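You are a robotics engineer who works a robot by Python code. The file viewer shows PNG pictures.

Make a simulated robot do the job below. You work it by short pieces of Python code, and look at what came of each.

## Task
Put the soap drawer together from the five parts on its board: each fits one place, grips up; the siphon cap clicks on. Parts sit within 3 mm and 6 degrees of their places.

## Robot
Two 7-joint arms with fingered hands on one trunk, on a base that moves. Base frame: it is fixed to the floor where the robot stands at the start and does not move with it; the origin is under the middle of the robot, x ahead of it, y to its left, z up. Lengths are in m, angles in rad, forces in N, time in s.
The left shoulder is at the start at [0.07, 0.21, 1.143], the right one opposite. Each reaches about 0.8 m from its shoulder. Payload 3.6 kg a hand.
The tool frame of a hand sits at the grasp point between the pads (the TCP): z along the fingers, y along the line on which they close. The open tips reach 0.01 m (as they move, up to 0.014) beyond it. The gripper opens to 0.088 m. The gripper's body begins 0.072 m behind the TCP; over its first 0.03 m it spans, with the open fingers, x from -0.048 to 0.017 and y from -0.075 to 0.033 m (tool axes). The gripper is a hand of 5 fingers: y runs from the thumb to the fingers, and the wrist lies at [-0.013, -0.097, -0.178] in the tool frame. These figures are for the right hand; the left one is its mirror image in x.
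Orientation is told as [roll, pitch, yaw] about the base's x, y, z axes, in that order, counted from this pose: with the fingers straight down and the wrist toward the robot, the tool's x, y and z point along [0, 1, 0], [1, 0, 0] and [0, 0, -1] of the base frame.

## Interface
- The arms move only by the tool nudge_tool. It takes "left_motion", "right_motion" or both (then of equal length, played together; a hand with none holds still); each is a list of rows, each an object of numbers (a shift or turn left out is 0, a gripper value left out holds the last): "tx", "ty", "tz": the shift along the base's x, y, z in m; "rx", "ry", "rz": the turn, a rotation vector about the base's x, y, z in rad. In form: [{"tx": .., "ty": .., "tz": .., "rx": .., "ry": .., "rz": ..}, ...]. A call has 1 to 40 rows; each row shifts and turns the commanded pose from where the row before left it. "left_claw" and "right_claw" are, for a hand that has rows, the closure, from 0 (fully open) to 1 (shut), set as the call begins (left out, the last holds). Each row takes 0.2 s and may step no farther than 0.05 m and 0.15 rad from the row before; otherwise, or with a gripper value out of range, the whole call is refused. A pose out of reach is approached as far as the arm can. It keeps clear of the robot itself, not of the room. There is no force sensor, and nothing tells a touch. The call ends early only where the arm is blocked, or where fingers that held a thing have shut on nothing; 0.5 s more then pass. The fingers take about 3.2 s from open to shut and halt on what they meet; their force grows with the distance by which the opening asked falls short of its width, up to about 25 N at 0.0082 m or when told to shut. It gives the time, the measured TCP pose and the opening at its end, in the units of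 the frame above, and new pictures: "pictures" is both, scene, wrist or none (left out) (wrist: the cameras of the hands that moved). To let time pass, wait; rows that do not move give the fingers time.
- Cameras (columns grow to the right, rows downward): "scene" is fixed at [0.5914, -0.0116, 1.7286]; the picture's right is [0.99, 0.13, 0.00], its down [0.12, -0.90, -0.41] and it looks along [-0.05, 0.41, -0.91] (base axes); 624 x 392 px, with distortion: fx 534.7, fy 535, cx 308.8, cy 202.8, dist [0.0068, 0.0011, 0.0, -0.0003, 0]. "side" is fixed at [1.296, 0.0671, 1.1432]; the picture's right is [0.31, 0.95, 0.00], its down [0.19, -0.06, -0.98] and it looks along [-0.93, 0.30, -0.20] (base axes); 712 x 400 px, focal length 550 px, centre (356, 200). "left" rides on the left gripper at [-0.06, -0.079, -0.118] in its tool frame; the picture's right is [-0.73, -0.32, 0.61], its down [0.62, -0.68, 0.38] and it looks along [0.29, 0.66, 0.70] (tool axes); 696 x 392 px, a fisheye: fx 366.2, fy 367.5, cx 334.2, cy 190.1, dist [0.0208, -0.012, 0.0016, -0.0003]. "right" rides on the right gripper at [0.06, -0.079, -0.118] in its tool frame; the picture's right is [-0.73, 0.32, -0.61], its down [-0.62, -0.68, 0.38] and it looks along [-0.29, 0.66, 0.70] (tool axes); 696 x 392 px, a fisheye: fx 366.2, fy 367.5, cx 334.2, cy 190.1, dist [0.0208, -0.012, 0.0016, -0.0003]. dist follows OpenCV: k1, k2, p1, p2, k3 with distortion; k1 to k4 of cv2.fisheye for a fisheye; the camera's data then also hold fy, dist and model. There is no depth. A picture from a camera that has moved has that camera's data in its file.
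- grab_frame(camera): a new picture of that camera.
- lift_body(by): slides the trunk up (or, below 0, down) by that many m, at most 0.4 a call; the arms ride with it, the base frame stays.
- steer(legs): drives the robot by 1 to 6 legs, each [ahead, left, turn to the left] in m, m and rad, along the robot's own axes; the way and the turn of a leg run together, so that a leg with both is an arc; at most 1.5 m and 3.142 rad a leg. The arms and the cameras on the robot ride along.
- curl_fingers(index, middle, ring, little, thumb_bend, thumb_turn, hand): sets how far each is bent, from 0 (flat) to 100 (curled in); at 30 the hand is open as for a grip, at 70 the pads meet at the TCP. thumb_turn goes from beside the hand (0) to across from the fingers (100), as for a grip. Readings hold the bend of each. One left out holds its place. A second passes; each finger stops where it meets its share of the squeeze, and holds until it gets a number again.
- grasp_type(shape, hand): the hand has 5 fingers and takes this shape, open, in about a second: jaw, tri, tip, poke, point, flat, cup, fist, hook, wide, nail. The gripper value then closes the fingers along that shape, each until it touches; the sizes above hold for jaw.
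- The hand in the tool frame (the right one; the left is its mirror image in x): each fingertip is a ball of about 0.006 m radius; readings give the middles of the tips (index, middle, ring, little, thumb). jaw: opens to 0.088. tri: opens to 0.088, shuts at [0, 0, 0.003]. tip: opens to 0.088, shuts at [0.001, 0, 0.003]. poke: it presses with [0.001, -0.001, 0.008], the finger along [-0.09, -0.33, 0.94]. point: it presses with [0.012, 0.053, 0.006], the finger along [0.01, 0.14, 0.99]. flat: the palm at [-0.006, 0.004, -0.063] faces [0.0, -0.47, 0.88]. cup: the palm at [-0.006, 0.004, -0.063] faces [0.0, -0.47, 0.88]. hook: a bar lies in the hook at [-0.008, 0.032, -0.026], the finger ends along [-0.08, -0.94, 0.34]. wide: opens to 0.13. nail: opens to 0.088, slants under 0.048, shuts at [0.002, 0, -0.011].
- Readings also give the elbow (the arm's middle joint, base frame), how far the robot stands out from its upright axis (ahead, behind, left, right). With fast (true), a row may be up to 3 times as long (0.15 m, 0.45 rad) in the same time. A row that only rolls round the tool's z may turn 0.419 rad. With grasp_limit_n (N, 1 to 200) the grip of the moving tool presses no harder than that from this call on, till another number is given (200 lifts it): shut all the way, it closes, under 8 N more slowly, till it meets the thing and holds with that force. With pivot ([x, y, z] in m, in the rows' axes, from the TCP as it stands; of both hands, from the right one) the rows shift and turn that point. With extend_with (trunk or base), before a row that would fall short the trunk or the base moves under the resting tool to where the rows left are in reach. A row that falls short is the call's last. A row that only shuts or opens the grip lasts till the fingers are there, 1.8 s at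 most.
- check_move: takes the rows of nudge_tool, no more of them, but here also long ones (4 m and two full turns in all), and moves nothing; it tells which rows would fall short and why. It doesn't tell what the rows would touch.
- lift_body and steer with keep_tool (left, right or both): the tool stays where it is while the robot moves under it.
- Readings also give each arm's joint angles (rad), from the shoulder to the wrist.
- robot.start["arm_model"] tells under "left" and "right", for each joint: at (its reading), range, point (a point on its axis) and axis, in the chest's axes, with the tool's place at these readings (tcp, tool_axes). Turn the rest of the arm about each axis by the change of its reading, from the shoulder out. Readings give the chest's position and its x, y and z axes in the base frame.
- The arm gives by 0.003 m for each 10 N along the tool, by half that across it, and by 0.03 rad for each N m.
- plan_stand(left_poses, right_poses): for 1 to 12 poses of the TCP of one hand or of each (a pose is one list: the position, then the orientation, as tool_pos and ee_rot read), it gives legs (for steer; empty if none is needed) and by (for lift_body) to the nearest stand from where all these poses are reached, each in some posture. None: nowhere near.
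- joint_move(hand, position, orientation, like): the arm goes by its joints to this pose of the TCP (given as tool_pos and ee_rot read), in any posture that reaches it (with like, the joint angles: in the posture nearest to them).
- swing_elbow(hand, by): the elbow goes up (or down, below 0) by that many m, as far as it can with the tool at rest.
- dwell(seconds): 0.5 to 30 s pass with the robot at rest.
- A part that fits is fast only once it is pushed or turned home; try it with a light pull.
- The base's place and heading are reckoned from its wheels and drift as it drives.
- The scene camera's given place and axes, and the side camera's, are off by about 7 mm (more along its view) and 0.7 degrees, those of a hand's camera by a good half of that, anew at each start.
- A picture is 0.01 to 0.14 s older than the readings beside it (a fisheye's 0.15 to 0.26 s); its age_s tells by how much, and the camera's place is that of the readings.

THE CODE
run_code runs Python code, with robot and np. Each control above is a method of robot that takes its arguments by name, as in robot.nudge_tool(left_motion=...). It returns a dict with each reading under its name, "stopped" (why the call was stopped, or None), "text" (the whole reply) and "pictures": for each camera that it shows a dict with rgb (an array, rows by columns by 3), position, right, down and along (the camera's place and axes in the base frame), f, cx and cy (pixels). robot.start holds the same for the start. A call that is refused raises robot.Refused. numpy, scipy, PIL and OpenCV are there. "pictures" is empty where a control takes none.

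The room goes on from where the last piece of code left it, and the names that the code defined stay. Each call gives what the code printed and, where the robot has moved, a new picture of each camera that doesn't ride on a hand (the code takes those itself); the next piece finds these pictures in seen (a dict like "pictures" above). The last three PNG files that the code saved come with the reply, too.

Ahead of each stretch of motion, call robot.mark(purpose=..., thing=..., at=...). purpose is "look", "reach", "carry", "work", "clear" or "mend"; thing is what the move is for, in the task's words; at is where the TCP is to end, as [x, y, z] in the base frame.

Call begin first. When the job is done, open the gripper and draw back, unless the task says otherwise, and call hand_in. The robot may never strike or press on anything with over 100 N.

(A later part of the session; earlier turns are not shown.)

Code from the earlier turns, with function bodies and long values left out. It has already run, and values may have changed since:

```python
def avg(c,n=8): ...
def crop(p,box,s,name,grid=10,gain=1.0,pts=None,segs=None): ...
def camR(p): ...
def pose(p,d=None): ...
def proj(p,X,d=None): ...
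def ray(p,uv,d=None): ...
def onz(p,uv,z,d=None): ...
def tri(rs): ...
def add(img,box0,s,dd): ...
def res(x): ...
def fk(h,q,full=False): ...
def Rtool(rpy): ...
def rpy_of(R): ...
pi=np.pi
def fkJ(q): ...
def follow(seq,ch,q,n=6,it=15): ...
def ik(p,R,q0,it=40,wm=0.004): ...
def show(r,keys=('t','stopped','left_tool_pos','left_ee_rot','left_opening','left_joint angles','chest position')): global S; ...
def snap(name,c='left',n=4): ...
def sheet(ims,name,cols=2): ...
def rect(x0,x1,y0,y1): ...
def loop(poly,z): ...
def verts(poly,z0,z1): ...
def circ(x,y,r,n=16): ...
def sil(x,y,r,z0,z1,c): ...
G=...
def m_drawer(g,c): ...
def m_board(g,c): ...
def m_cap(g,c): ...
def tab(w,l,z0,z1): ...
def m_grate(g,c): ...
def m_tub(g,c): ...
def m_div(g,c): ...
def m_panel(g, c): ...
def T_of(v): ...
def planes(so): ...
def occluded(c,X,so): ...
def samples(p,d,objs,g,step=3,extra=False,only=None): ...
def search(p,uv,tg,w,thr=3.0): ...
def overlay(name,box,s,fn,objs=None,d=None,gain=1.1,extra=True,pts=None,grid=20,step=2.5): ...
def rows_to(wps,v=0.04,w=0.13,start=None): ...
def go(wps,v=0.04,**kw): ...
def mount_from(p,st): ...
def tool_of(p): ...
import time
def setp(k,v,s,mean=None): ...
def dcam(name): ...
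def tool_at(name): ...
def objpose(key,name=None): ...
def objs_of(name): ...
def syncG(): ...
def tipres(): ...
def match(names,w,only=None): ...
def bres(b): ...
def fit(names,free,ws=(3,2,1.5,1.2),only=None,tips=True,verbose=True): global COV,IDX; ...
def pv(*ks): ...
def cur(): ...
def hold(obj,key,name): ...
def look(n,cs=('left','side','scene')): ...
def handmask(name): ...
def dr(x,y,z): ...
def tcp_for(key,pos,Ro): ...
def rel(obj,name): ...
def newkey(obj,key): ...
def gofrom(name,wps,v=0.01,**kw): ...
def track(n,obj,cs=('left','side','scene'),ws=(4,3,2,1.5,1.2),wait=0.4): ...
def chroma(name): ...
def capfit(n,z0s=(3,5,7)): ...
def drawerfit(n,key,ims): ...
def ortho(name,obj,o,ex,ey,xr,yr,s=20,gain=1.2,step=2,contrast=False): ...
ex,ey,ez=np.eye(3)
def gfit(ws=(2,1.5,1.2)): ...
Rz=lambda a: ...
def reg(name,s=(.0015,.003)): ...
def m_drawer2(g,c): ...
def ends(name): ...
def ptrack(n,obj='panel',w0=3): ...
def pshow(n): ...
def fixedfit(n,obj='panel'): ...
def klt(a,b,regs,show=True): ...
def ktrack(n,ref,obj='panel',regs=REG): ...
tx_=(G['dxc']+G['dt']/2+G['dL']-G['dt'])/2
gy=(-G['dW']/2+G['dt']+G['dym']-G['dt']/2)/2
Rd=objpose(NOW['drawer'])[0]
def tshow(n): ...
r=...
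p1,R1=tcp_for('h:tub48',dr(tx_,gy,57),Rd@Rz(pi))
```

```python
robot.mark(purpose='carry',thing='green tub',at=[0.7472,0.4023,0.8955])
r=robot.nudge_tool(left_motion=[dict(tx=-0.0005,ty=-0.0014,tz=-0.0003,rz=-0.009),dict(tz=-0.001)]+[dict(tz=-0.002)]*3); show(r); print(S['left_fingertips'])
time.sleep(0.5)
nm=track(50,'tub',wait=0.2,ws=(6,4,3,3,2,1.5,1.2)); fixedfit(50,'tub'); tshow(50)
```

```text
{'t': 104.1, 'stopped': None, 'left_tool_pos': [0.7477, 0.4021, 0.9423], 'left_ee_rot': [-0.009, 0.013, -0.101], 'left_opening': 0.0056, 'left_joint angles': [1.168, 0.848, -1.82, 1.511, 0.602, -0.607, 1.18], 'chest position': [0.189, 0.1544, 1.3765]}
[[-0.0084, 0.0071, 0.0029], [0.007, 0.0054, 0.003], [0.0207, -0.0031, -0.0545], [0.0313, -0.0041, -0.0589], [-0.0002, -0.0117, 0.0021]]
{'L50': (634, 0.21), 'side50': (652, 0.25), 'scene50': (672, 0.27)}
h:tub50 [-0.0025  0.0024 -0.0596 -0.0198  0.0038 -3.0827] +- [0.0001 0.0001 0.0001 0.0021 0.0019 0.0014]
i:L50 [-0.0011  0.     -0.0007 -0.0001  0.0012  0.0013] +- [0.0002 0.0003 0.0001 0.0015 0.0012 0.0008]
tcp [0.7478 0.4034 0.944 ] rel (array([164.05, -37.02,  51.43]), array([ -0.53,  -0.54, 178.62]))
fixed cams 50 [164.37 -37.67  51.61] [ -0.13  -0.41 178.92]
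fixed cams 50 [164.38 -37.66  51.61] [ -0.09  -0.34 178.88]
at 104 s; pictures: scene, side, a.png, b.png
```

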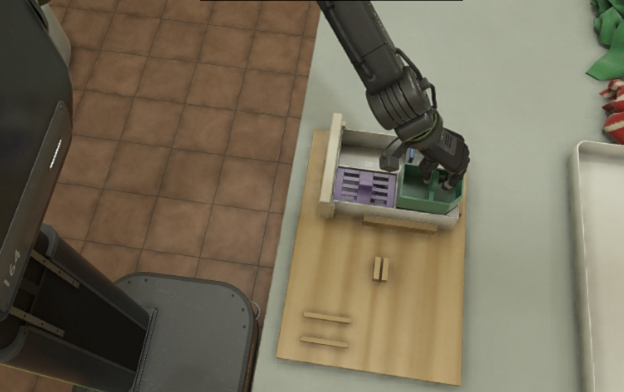

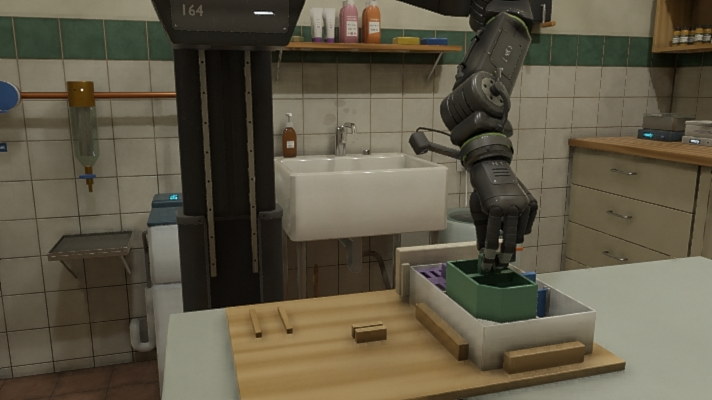

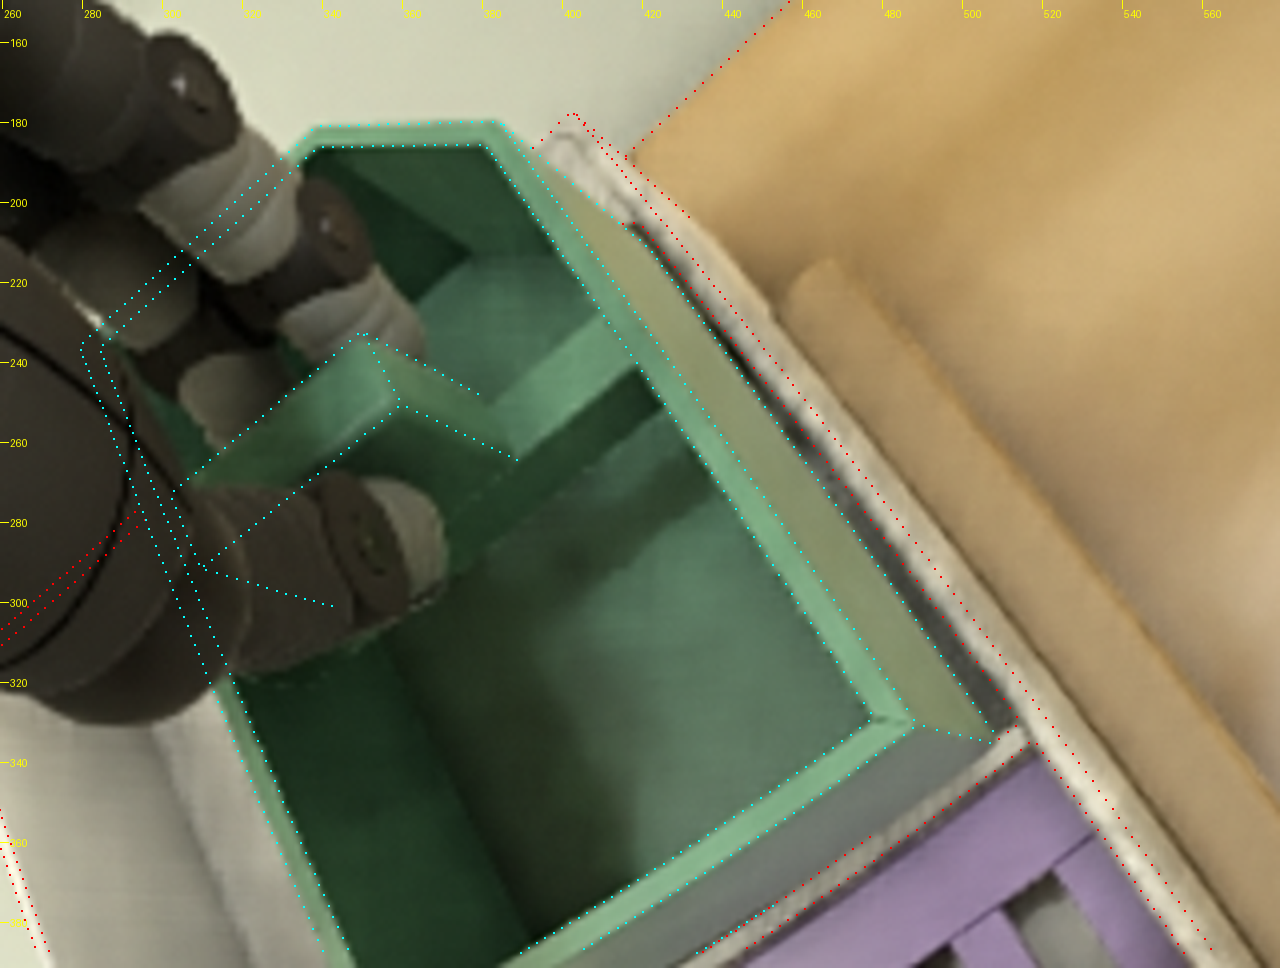

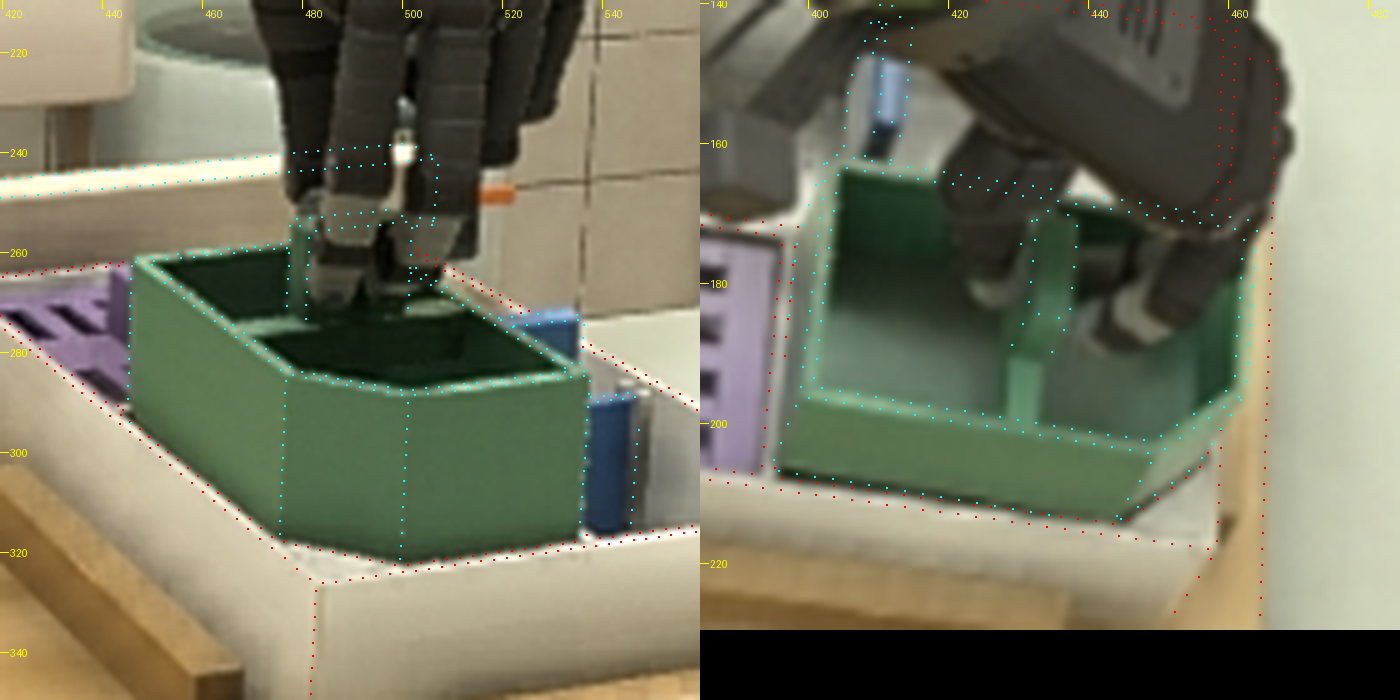

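```python
r=robot.nudge_tool(left_motion=[dict(ty=-0.0005,tz=0.0,rz=0.016),dict(tz=-0.002),dict(tz=-0.003)]); show(r); print(S['left_fingertips'])
time.sleep(0.5)
nm=track(51,'tub',wait=0.2,ws=(6,4,3,3,2,1.5,1.2)); fixedfit(51,'tub'); tshow(51)
sheet([ortho('side43','tub',(0,G['tW']/2,0),-ex,ez,(-60,45),(-8,50),s=7,step=10,gain=1.6),ortho('side43','tub',(-G['tL']/2,0,0),-ey,ez,(-25,45),(-8,50),s=7,step=10,gain=1.6)],'c.png')
```

```text
{'t': 105.1, 'stopped': None, 'left_tool_pos': [0.7485, 0.4012, 0.9375], 'left_ee_rot': [-0.01, 0.014, -0.088], 'left_opening': 0.005, 'left_joint angles': [1.152, 0.84, -1.812, 1.499, 0.586, -0.609, 1.197], 'chest position': [0.1899, 0.155, 1.3765]}
[[-0.0077, 0.0089, 0.0049], [0.007, 0.0067, 0.0037], [0.0207, -0.0031, -0.0545], [0.0313, -0.0041, -0.0589], [-0.0006, -0.0105, 0.0017]]
{'L51': (568, 0.22), 'side51': (664, 0.26), 'scene51': (632, 0.28)}
h:tub51 [-0.005   0.002  -0.0586 -0.0145 -0.0757 -3.0723] +- [0.0001 0.0001 0.0001 0.0023 0.0023 0.0013]
i:L51 [-0.0009  0.0007  0.0001 -0.0026  0.0032  0.0021] +- [0.0003 0.0003 0.0001 0.0016 0.0013 0.0009]
tcp [0.749  0.4022 0.9387] rel (array([162.63, -38.4 ,  47.11]), array([ -0.29,  -5.25, 179.79]))
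fixed cams 51 [162.59 -38.67  47.22] [ -0.01  -5.4  179.92]
fixed cams 51 [162.66 -38.67  47.17] [  0.01  -5.35 179.92]
at 105 s; pictures: scene, side, a.png, b.png, c.png
```

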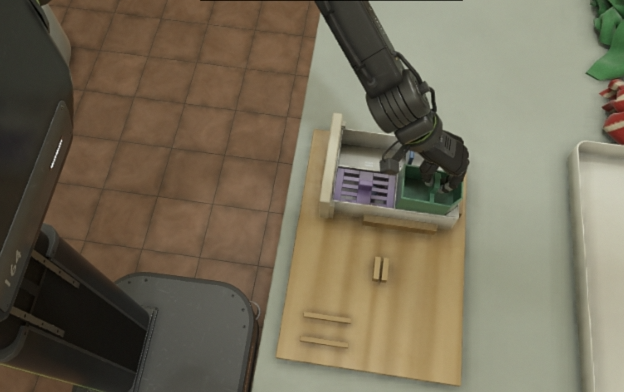

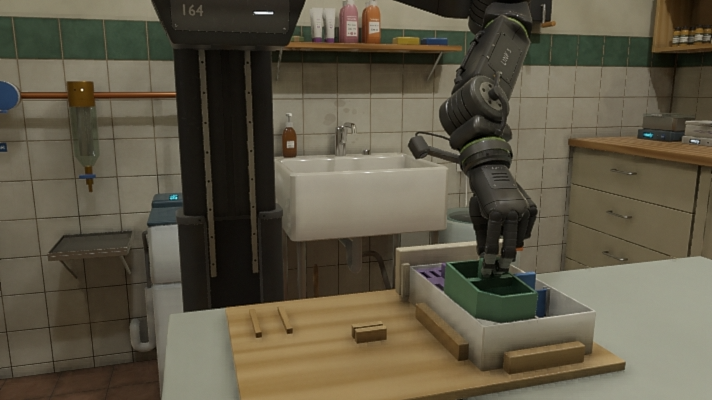

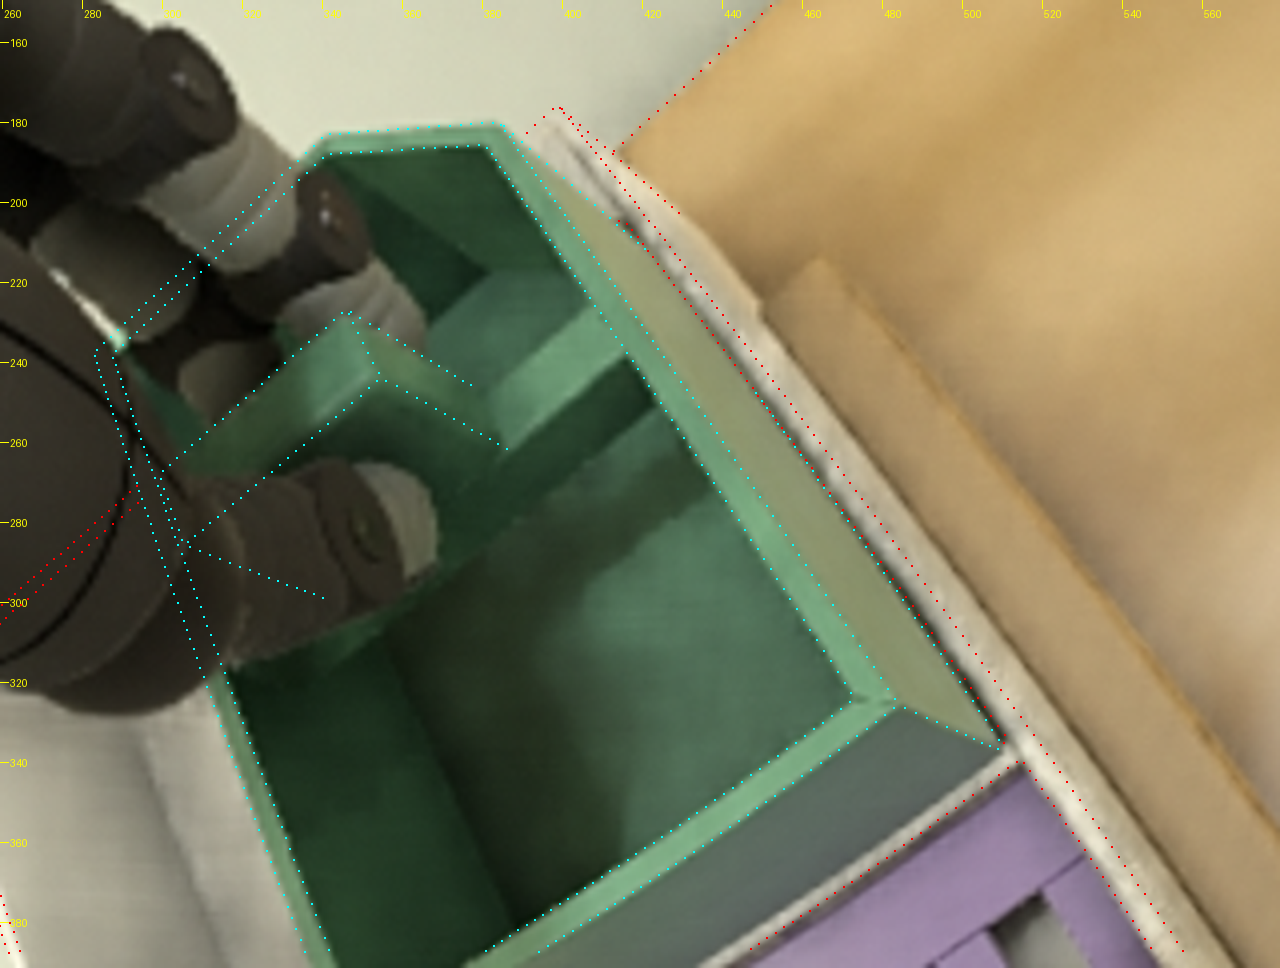

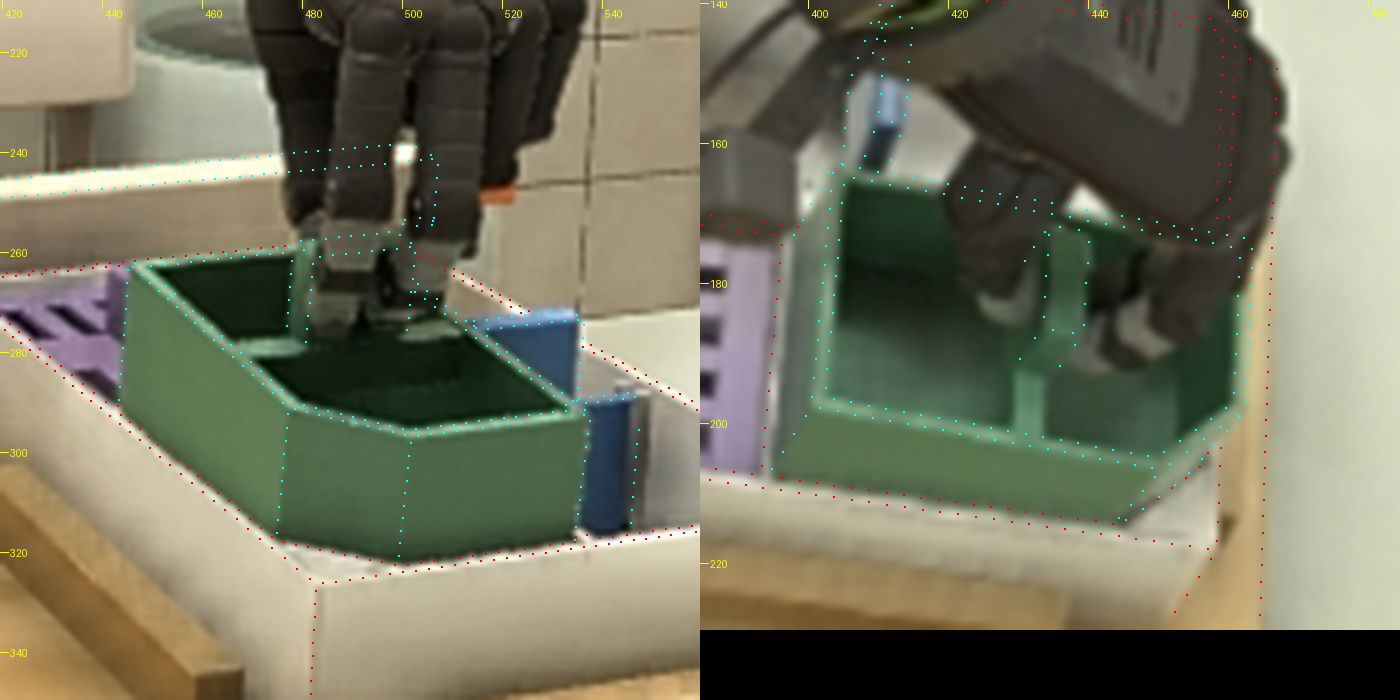

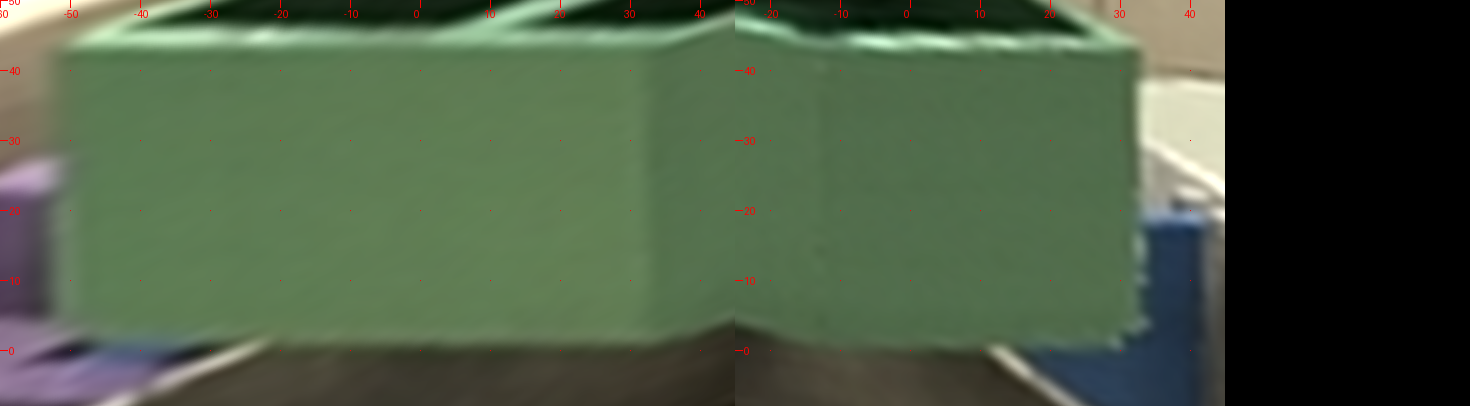

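```python
robot.mark(purpose='mend',thing='green tub (edge on the cross wall)',at=[0.7495,0.4022,0.942])
r=robot.nudge_tool(left_motion=[dict(tz=0.002,tx=0.0003),dict(tz=0.0015,tx=0.0005,ry=-0.015)]); show(r); print(S['left_fingertips'])
time.sleep(0.5)
nm=track(52,'tub',wait=0.2,ws=(6,4,3,3,2,1.5,1.2)); fixedfit(52,'tub'); tshow(52)
```

```text
{'t': 106.1, 'stopped': None, 'left_tool_pos': [0.7485, 0.4014, 0.9402], 'left_ee_rot': [-0.006, -0.003, -0.089], 'left_opening': 0.0057, 'left_joint angles': [1.145, 0.848, -1.799, 1.517, 0.552, -0.618, 1.216], 'chest position': [0.1889, 0.1549, 1.3776]}
[[-0.008, 0.0071, 0.0041], [0.0063, 0.0067, 0.0025], [0.0207, -0.0031, -0.0545], [0.0313, -0.0041, -0.0589], [-0.0004, -0.0117, 0.0021]]
{'L52': (587, 0.22), 'side52': (660, 0.25), 'scene52': (637, 0.27)}
h:tub52 [-0.0046  0.002  -0.0588 -0.0116 -0.048  -3.0725] +- [0.0001 0.0001 0.0001 0.0023 0.0023 0.0013]
i:L52 [-0.0009 -0.0001  0.0003 -0.0012  0.0012  0.0003] +- [0.0002 0.0003 0.0001 0.0016 0.0012 0.0008]
tcp [0.7479 0.4022 0.9412] rel (array([162.93, -38.35,  49.28]), array([ -0.26,  -2.7 , 179.75]))
fixed cams 52 [163.02 -38.76  49.4 ] [  0.06  -2.71 179.82]
fixed cams 52 [163.07 -38.74  49.35] [  0.07  -2.64 179.79]
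at 106 s; pictures: scene, side, a.png, b.png
```

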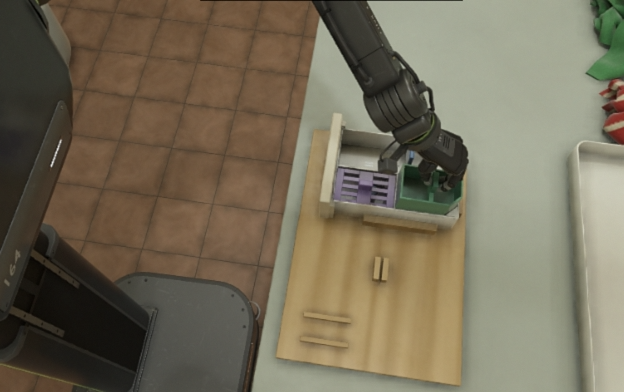

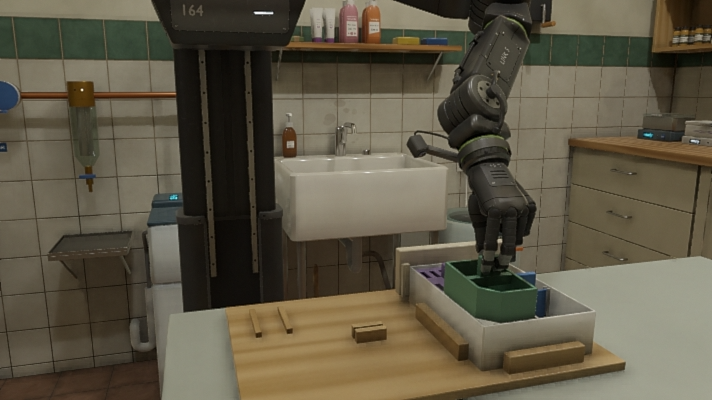

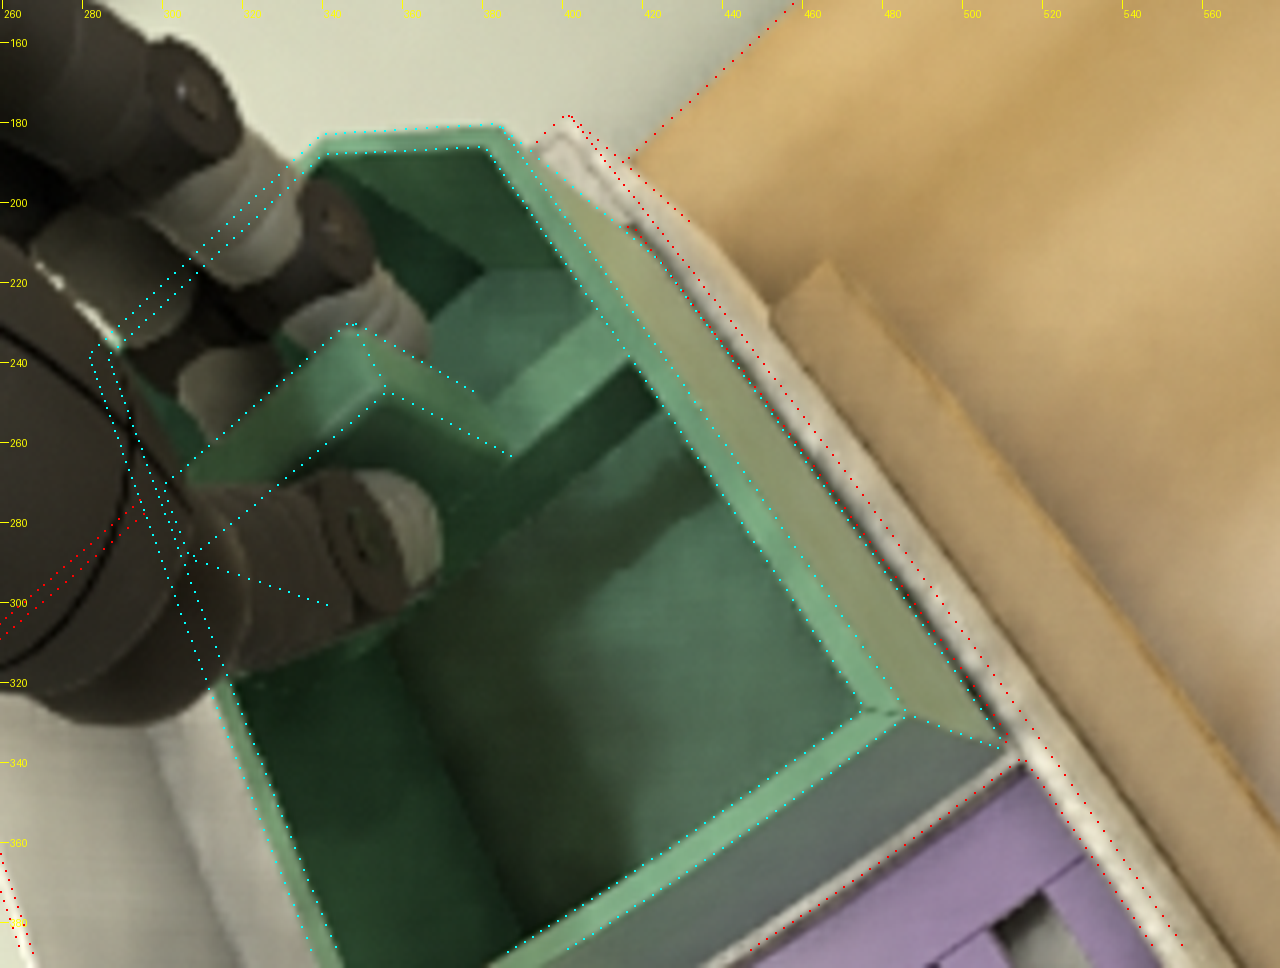

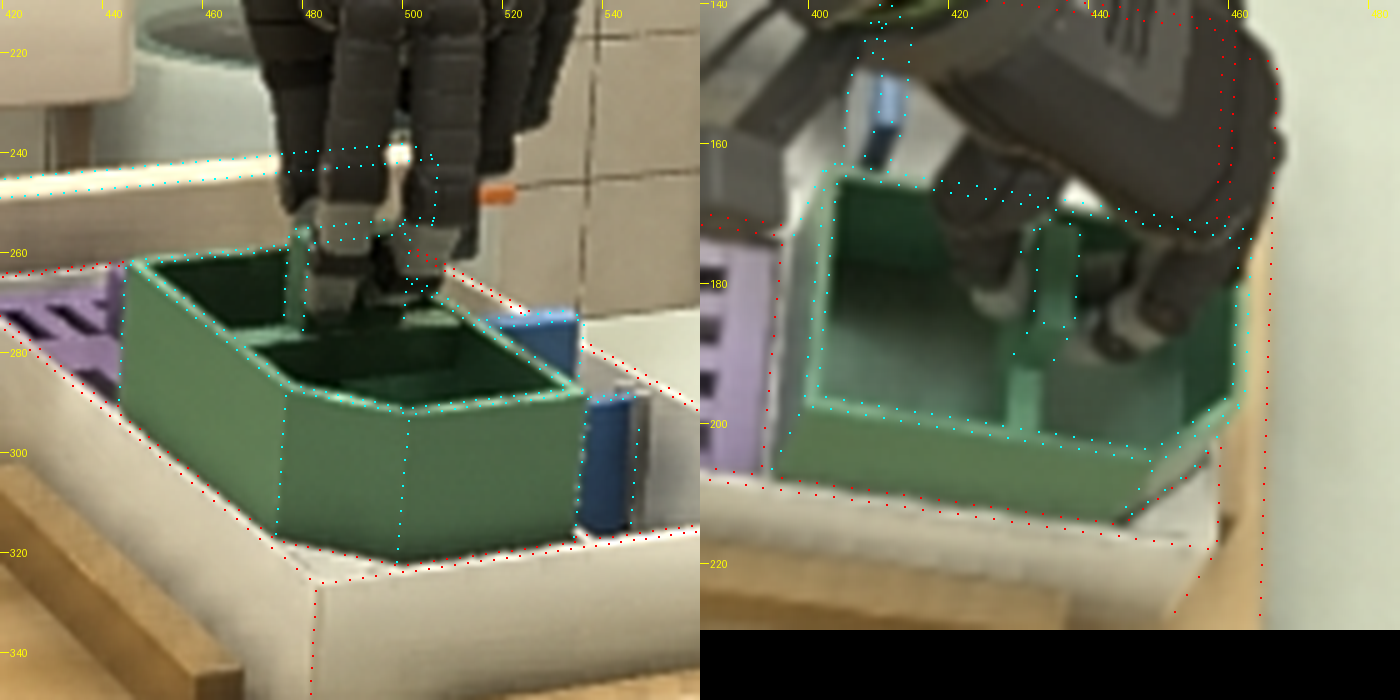

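```python
r=robot.nudge_tool(left_motion=[dict(tz=0.0015,tx=0.0007),dict(tx=0.0009)]); show(r); print(S['left_fingertips'])
time.sleep(0.5)
nm=track(53,'tub',wait=0.2,ws=(6,4,3,3,2,1.5,1.2)); fixedfit(53,'tub'); tshow(53)
```

```text
{'t': 107.0, 'stopped': None, 'left_tool_pos': [0.7489, 0.4009, 0.9419], 'left_ee_rot': [-0.005, -0.003, -0.09], 'left_opening': 0.005, 'left_joint angles': [1.15, 0.848, -1.801, 1.518, 0.559, -0.621, 1.211], 'chest position': [0.1888, 0.1548, 1.3776]}
[[-0.008, 0.0071, 0.0041], [0.0063, 0.0067, 0.0025], [0.0207, -0.0031, -0.0545], [0.0313, -0.0041, -0.0589], [-0.0007, -0.0117, 0.0029]]
{'L53': (629, 0.23), 'side53': (658, 0.25), 'scene53': (647, 0.28)}
h:tub53 [-0.0036  0.0025 -0.0591 -0.0229 -0.0169 -3.0678] +- [0.0001 0.0001 0.0001 0.0022 0.0022 0.0014]
i:L53 [-0.0003  0.0001  0.0008 -0.0018  0.0003  0.0026] +- [0.0003 0.0003 0.0001 0.0016 0.0012 0.0009]
tcp [0.7488 0.4013 0.9431] rel (array([164.82, -38.8 ,  50.98]), array([  -0.92,   -0.91, -179.96]))
fixed cams 53 [165.57 -38.79  50.77] [  -0.75   -0.31 -179.46]
fixed cams 53 [165.38 -38.86  50.93] [  -0.79   -0.54 -179.39]
at 107 s; pictures: scene, side, a.png, b.png
```

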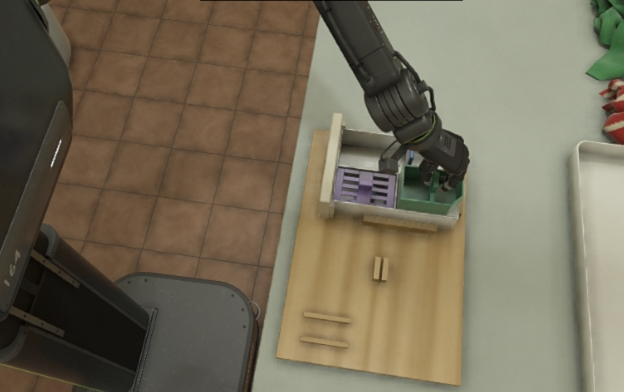

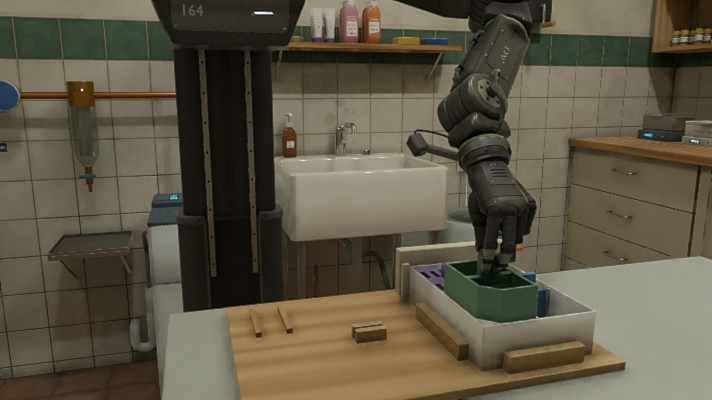

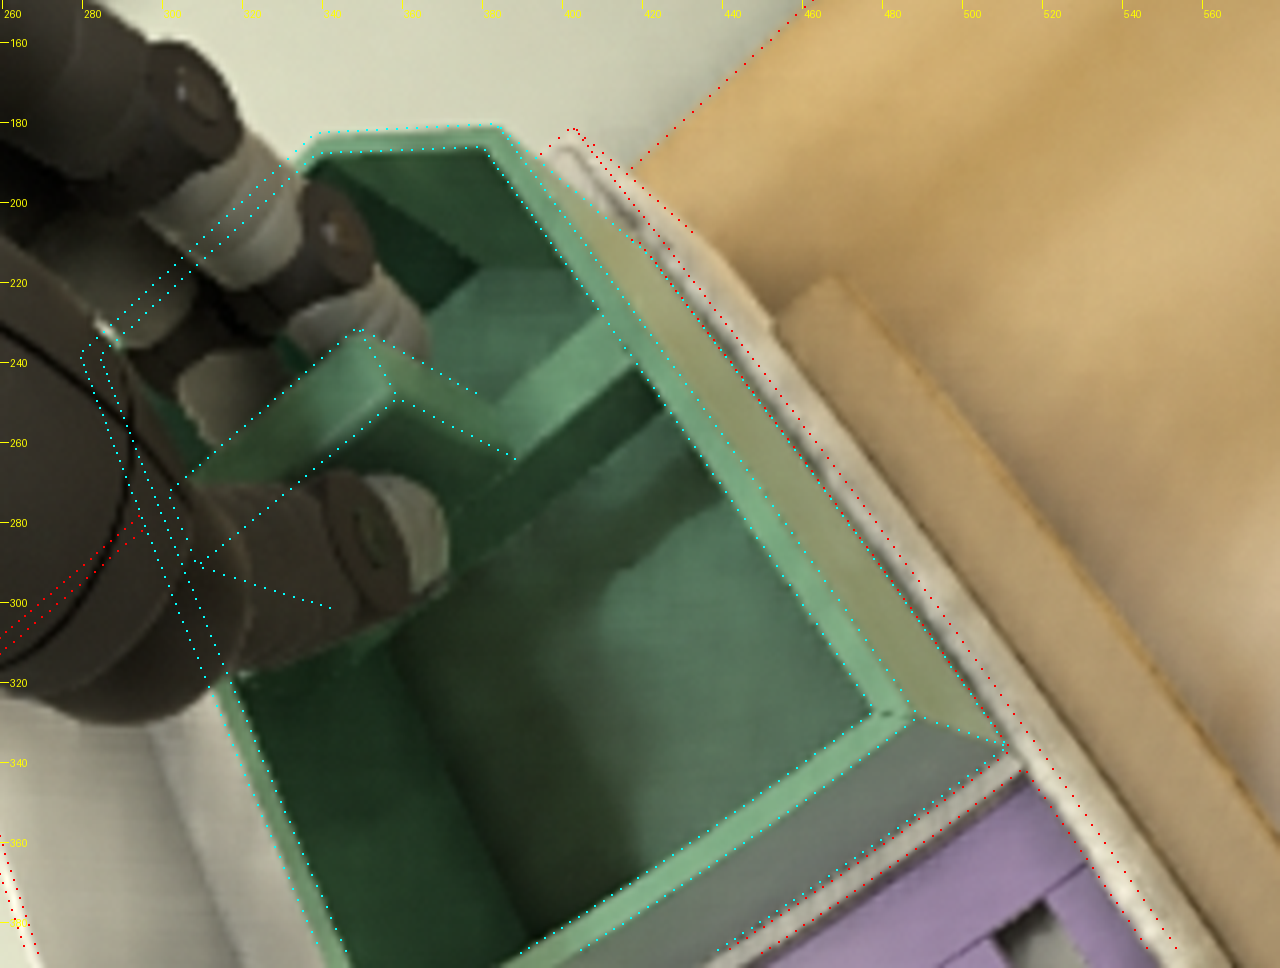

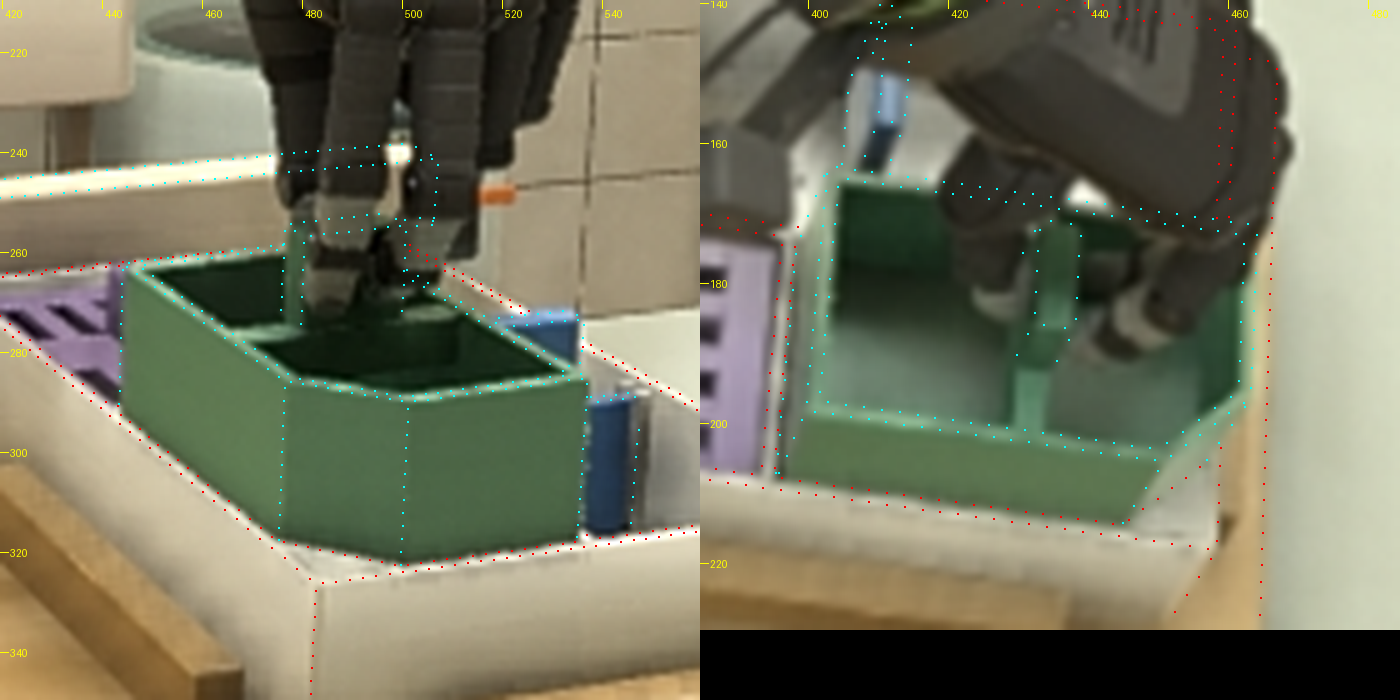

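```python
robot.mark(purpose='carry',thing='green tub',at=[0.748,0.402,0.895])
r=robot.nudge_tool(left_motion=[dict(tz=-0.002),dict(tz=-0.003),dict(tz=-0.004,tx=-0.0003),dict(tz=-0.005,tx=-0.0003)]); show(r); print(S['left_fingertips'])
time.sleep(0.5)
nm=track(54,'tub',wait=0.2,ws=(6,4,3,3,2,1.5,1.2)); fixedfit(54,'tub'); tshow(54)
```

```text
{'t': 108.3, 'stopped': None, 'left_tool_pos': [0.748, 0.4004, 0.9276], 'left_ee_rot': [-0.005, -0.003, -0.09], 'left_opening': 0.005, 'left_joint angles': [1.131, 0.82, -1.819, 1.475, 0.525, -0.592, 1.248], 'chest position': [0.1884, 0.1553, 1.3793]}
[[-0.008, 0.0071, 0.0041], [0.0063, 0.0067, 0.0025], [0.0207, -0.0031, -0.0545], [0.0313, -0.0041, -0.0589], [-0.0007, -0.0117, 0.0029]]
{'L54': (572, 0.19), 'side54': (658, 0.24), 'scene54': (619, 0.26)}
h:tub54 [-0.0029  0.0035 -0.0595 -0.0386 -0.0015 -3.0683] +- [0.0002 0.0002 0.0001 0.0033 0.0025 0.0015]
i:L54 [-0.0008 -0.0005  0.0004 -0.0002 -0.0024  0.0002] +- [0.0003 0.0003 0.0001 0.0016 0.0016 0.0009]
tcp [0.7486 0.4006 0.9296] rel (array([165.76, -38.41,  36.99]), array([  -1.97,    0.2 , -179.97]))
fixed cams 54 [165.77 -38.61  36.92] [  -1.79    0.21 -179.8 ]
fixed cams 54 [165.85 -38.64  36.91] [  -1.75    0.26 -179.81]
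at 108 s; pictures: scene, side, a.png, b.png
```

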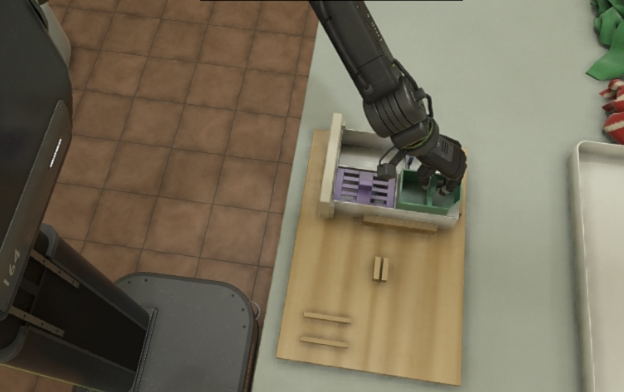

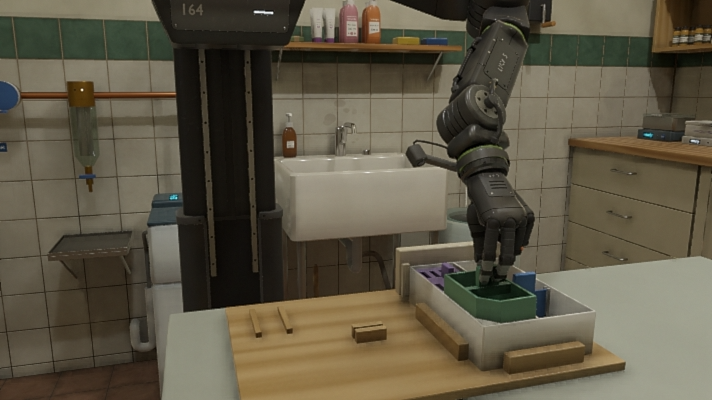

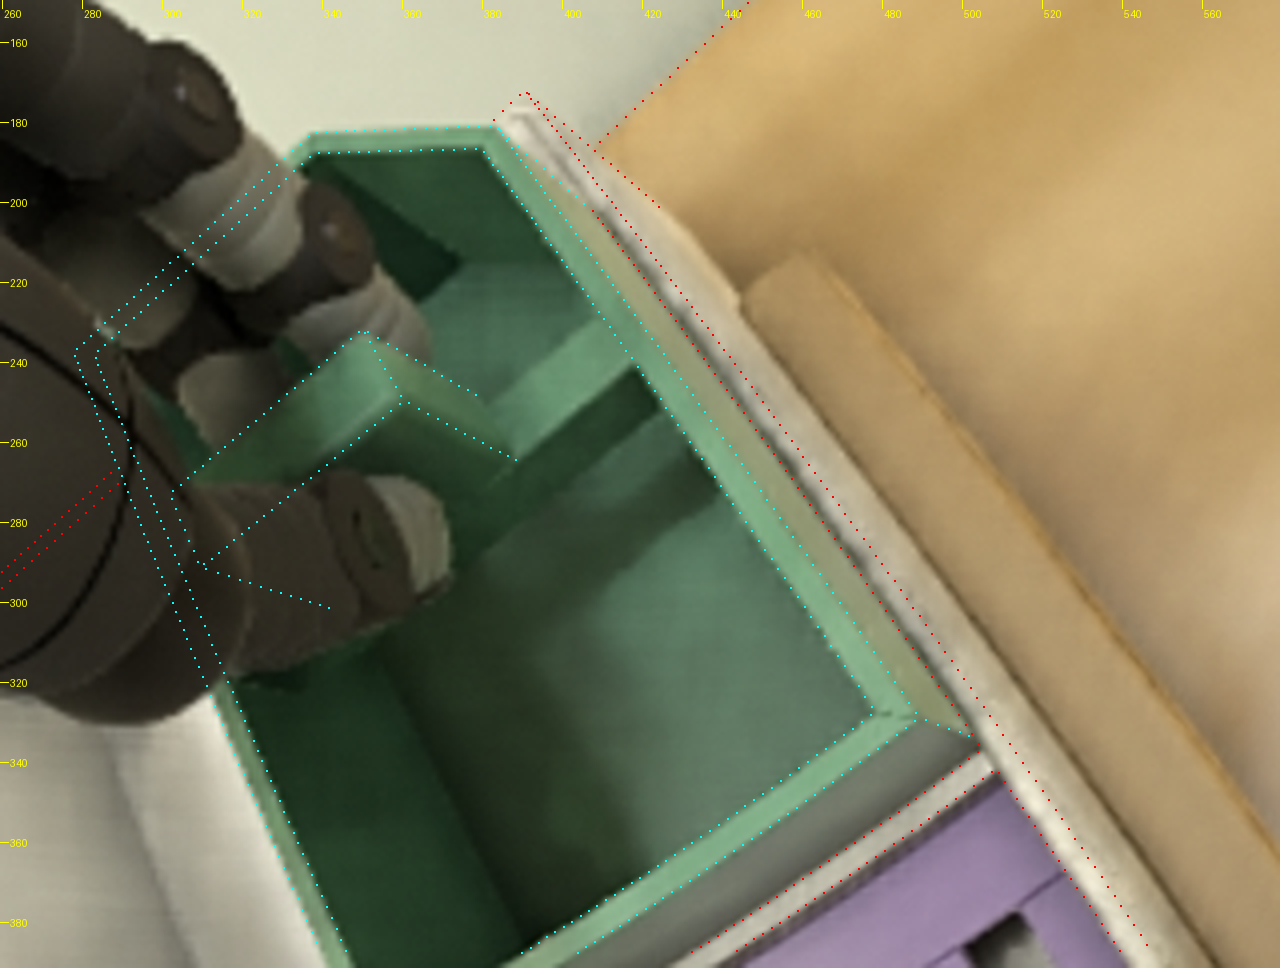

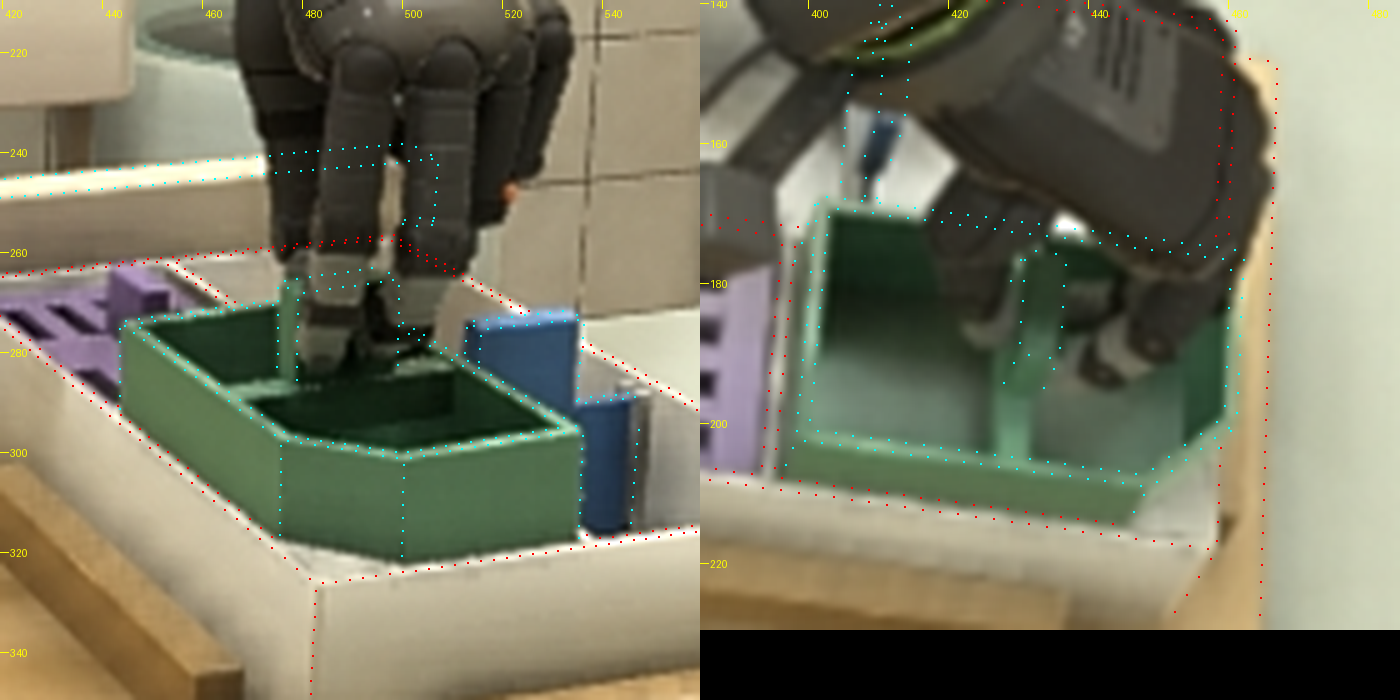

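```python
r=robot.nudge_tool(left_motion=[dict(tz=-0.006,tx=-0.0005,ty=0.0009,rx=-0.006)]*2+[dict(tz=-0.008)]*2+[dict(tz=-0.0032)]*2); show(r); print(S['left_fingertips'])
time.sleep(0.5)
nm=track(55,'tub',wait=0.2,ws=(5,4,3,3,2,1.5,1.2)); fixedfit(55,'tub'); tshow(55)
```

```text
{'t': 109.9, 'stopped': None, 'left_tool_pos': [0.7484, 0.4029, 0.8954], 'left_ee_rot': [-0.015, -0.005, -0.081], 'left_opening': 0.004, 'left_joint angles': [1.045, 0.77, -1.791, 1.358, 0.468, -0.524, 1.279], 'chest position': [0.1886, 0.1532, 1.3786]}
[[-0.008, 0.0071, 0.0041], [0.0077, 0.0056, 0.0031], [0.0207, -0.0031, -0.0545], [0.0313, -0.0041, -0.0589], [-0.0007, -0.0117, 0.0029]]
{'L55': (578, 0.26), 'side55': (597, 0.24), 'scene55': (604, 0.24)}
h:tub55 [-0.003   0.0026 -0.0593 -0.022   0.0015 -3.0655] +- [0.0002 0.0002 0.0002 0.0049 0.004  0.0027]
i:L55 [-0.0005  0.0001 -0.0002 -0.0013 -0.0004  0.0008] +- [0.0003 0.0002 0.0001 0.0014 0.0015 0.0009]
tcp [0.7479 0.4025 0.8961] rel (array([164.77, -38.2 ,   3.76]), array([  -0.37,    0.3 , -179.36]))
fixed cams 55 [164.61 -37.1    3.1 ] [  -1.7     0.07 -178.91]
fixed cams 55 [164.84 -39.56   2.92] [  1.37   0.53 179.7 ]
at 110 s; pictures: scene, side, a.png, b.png
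```

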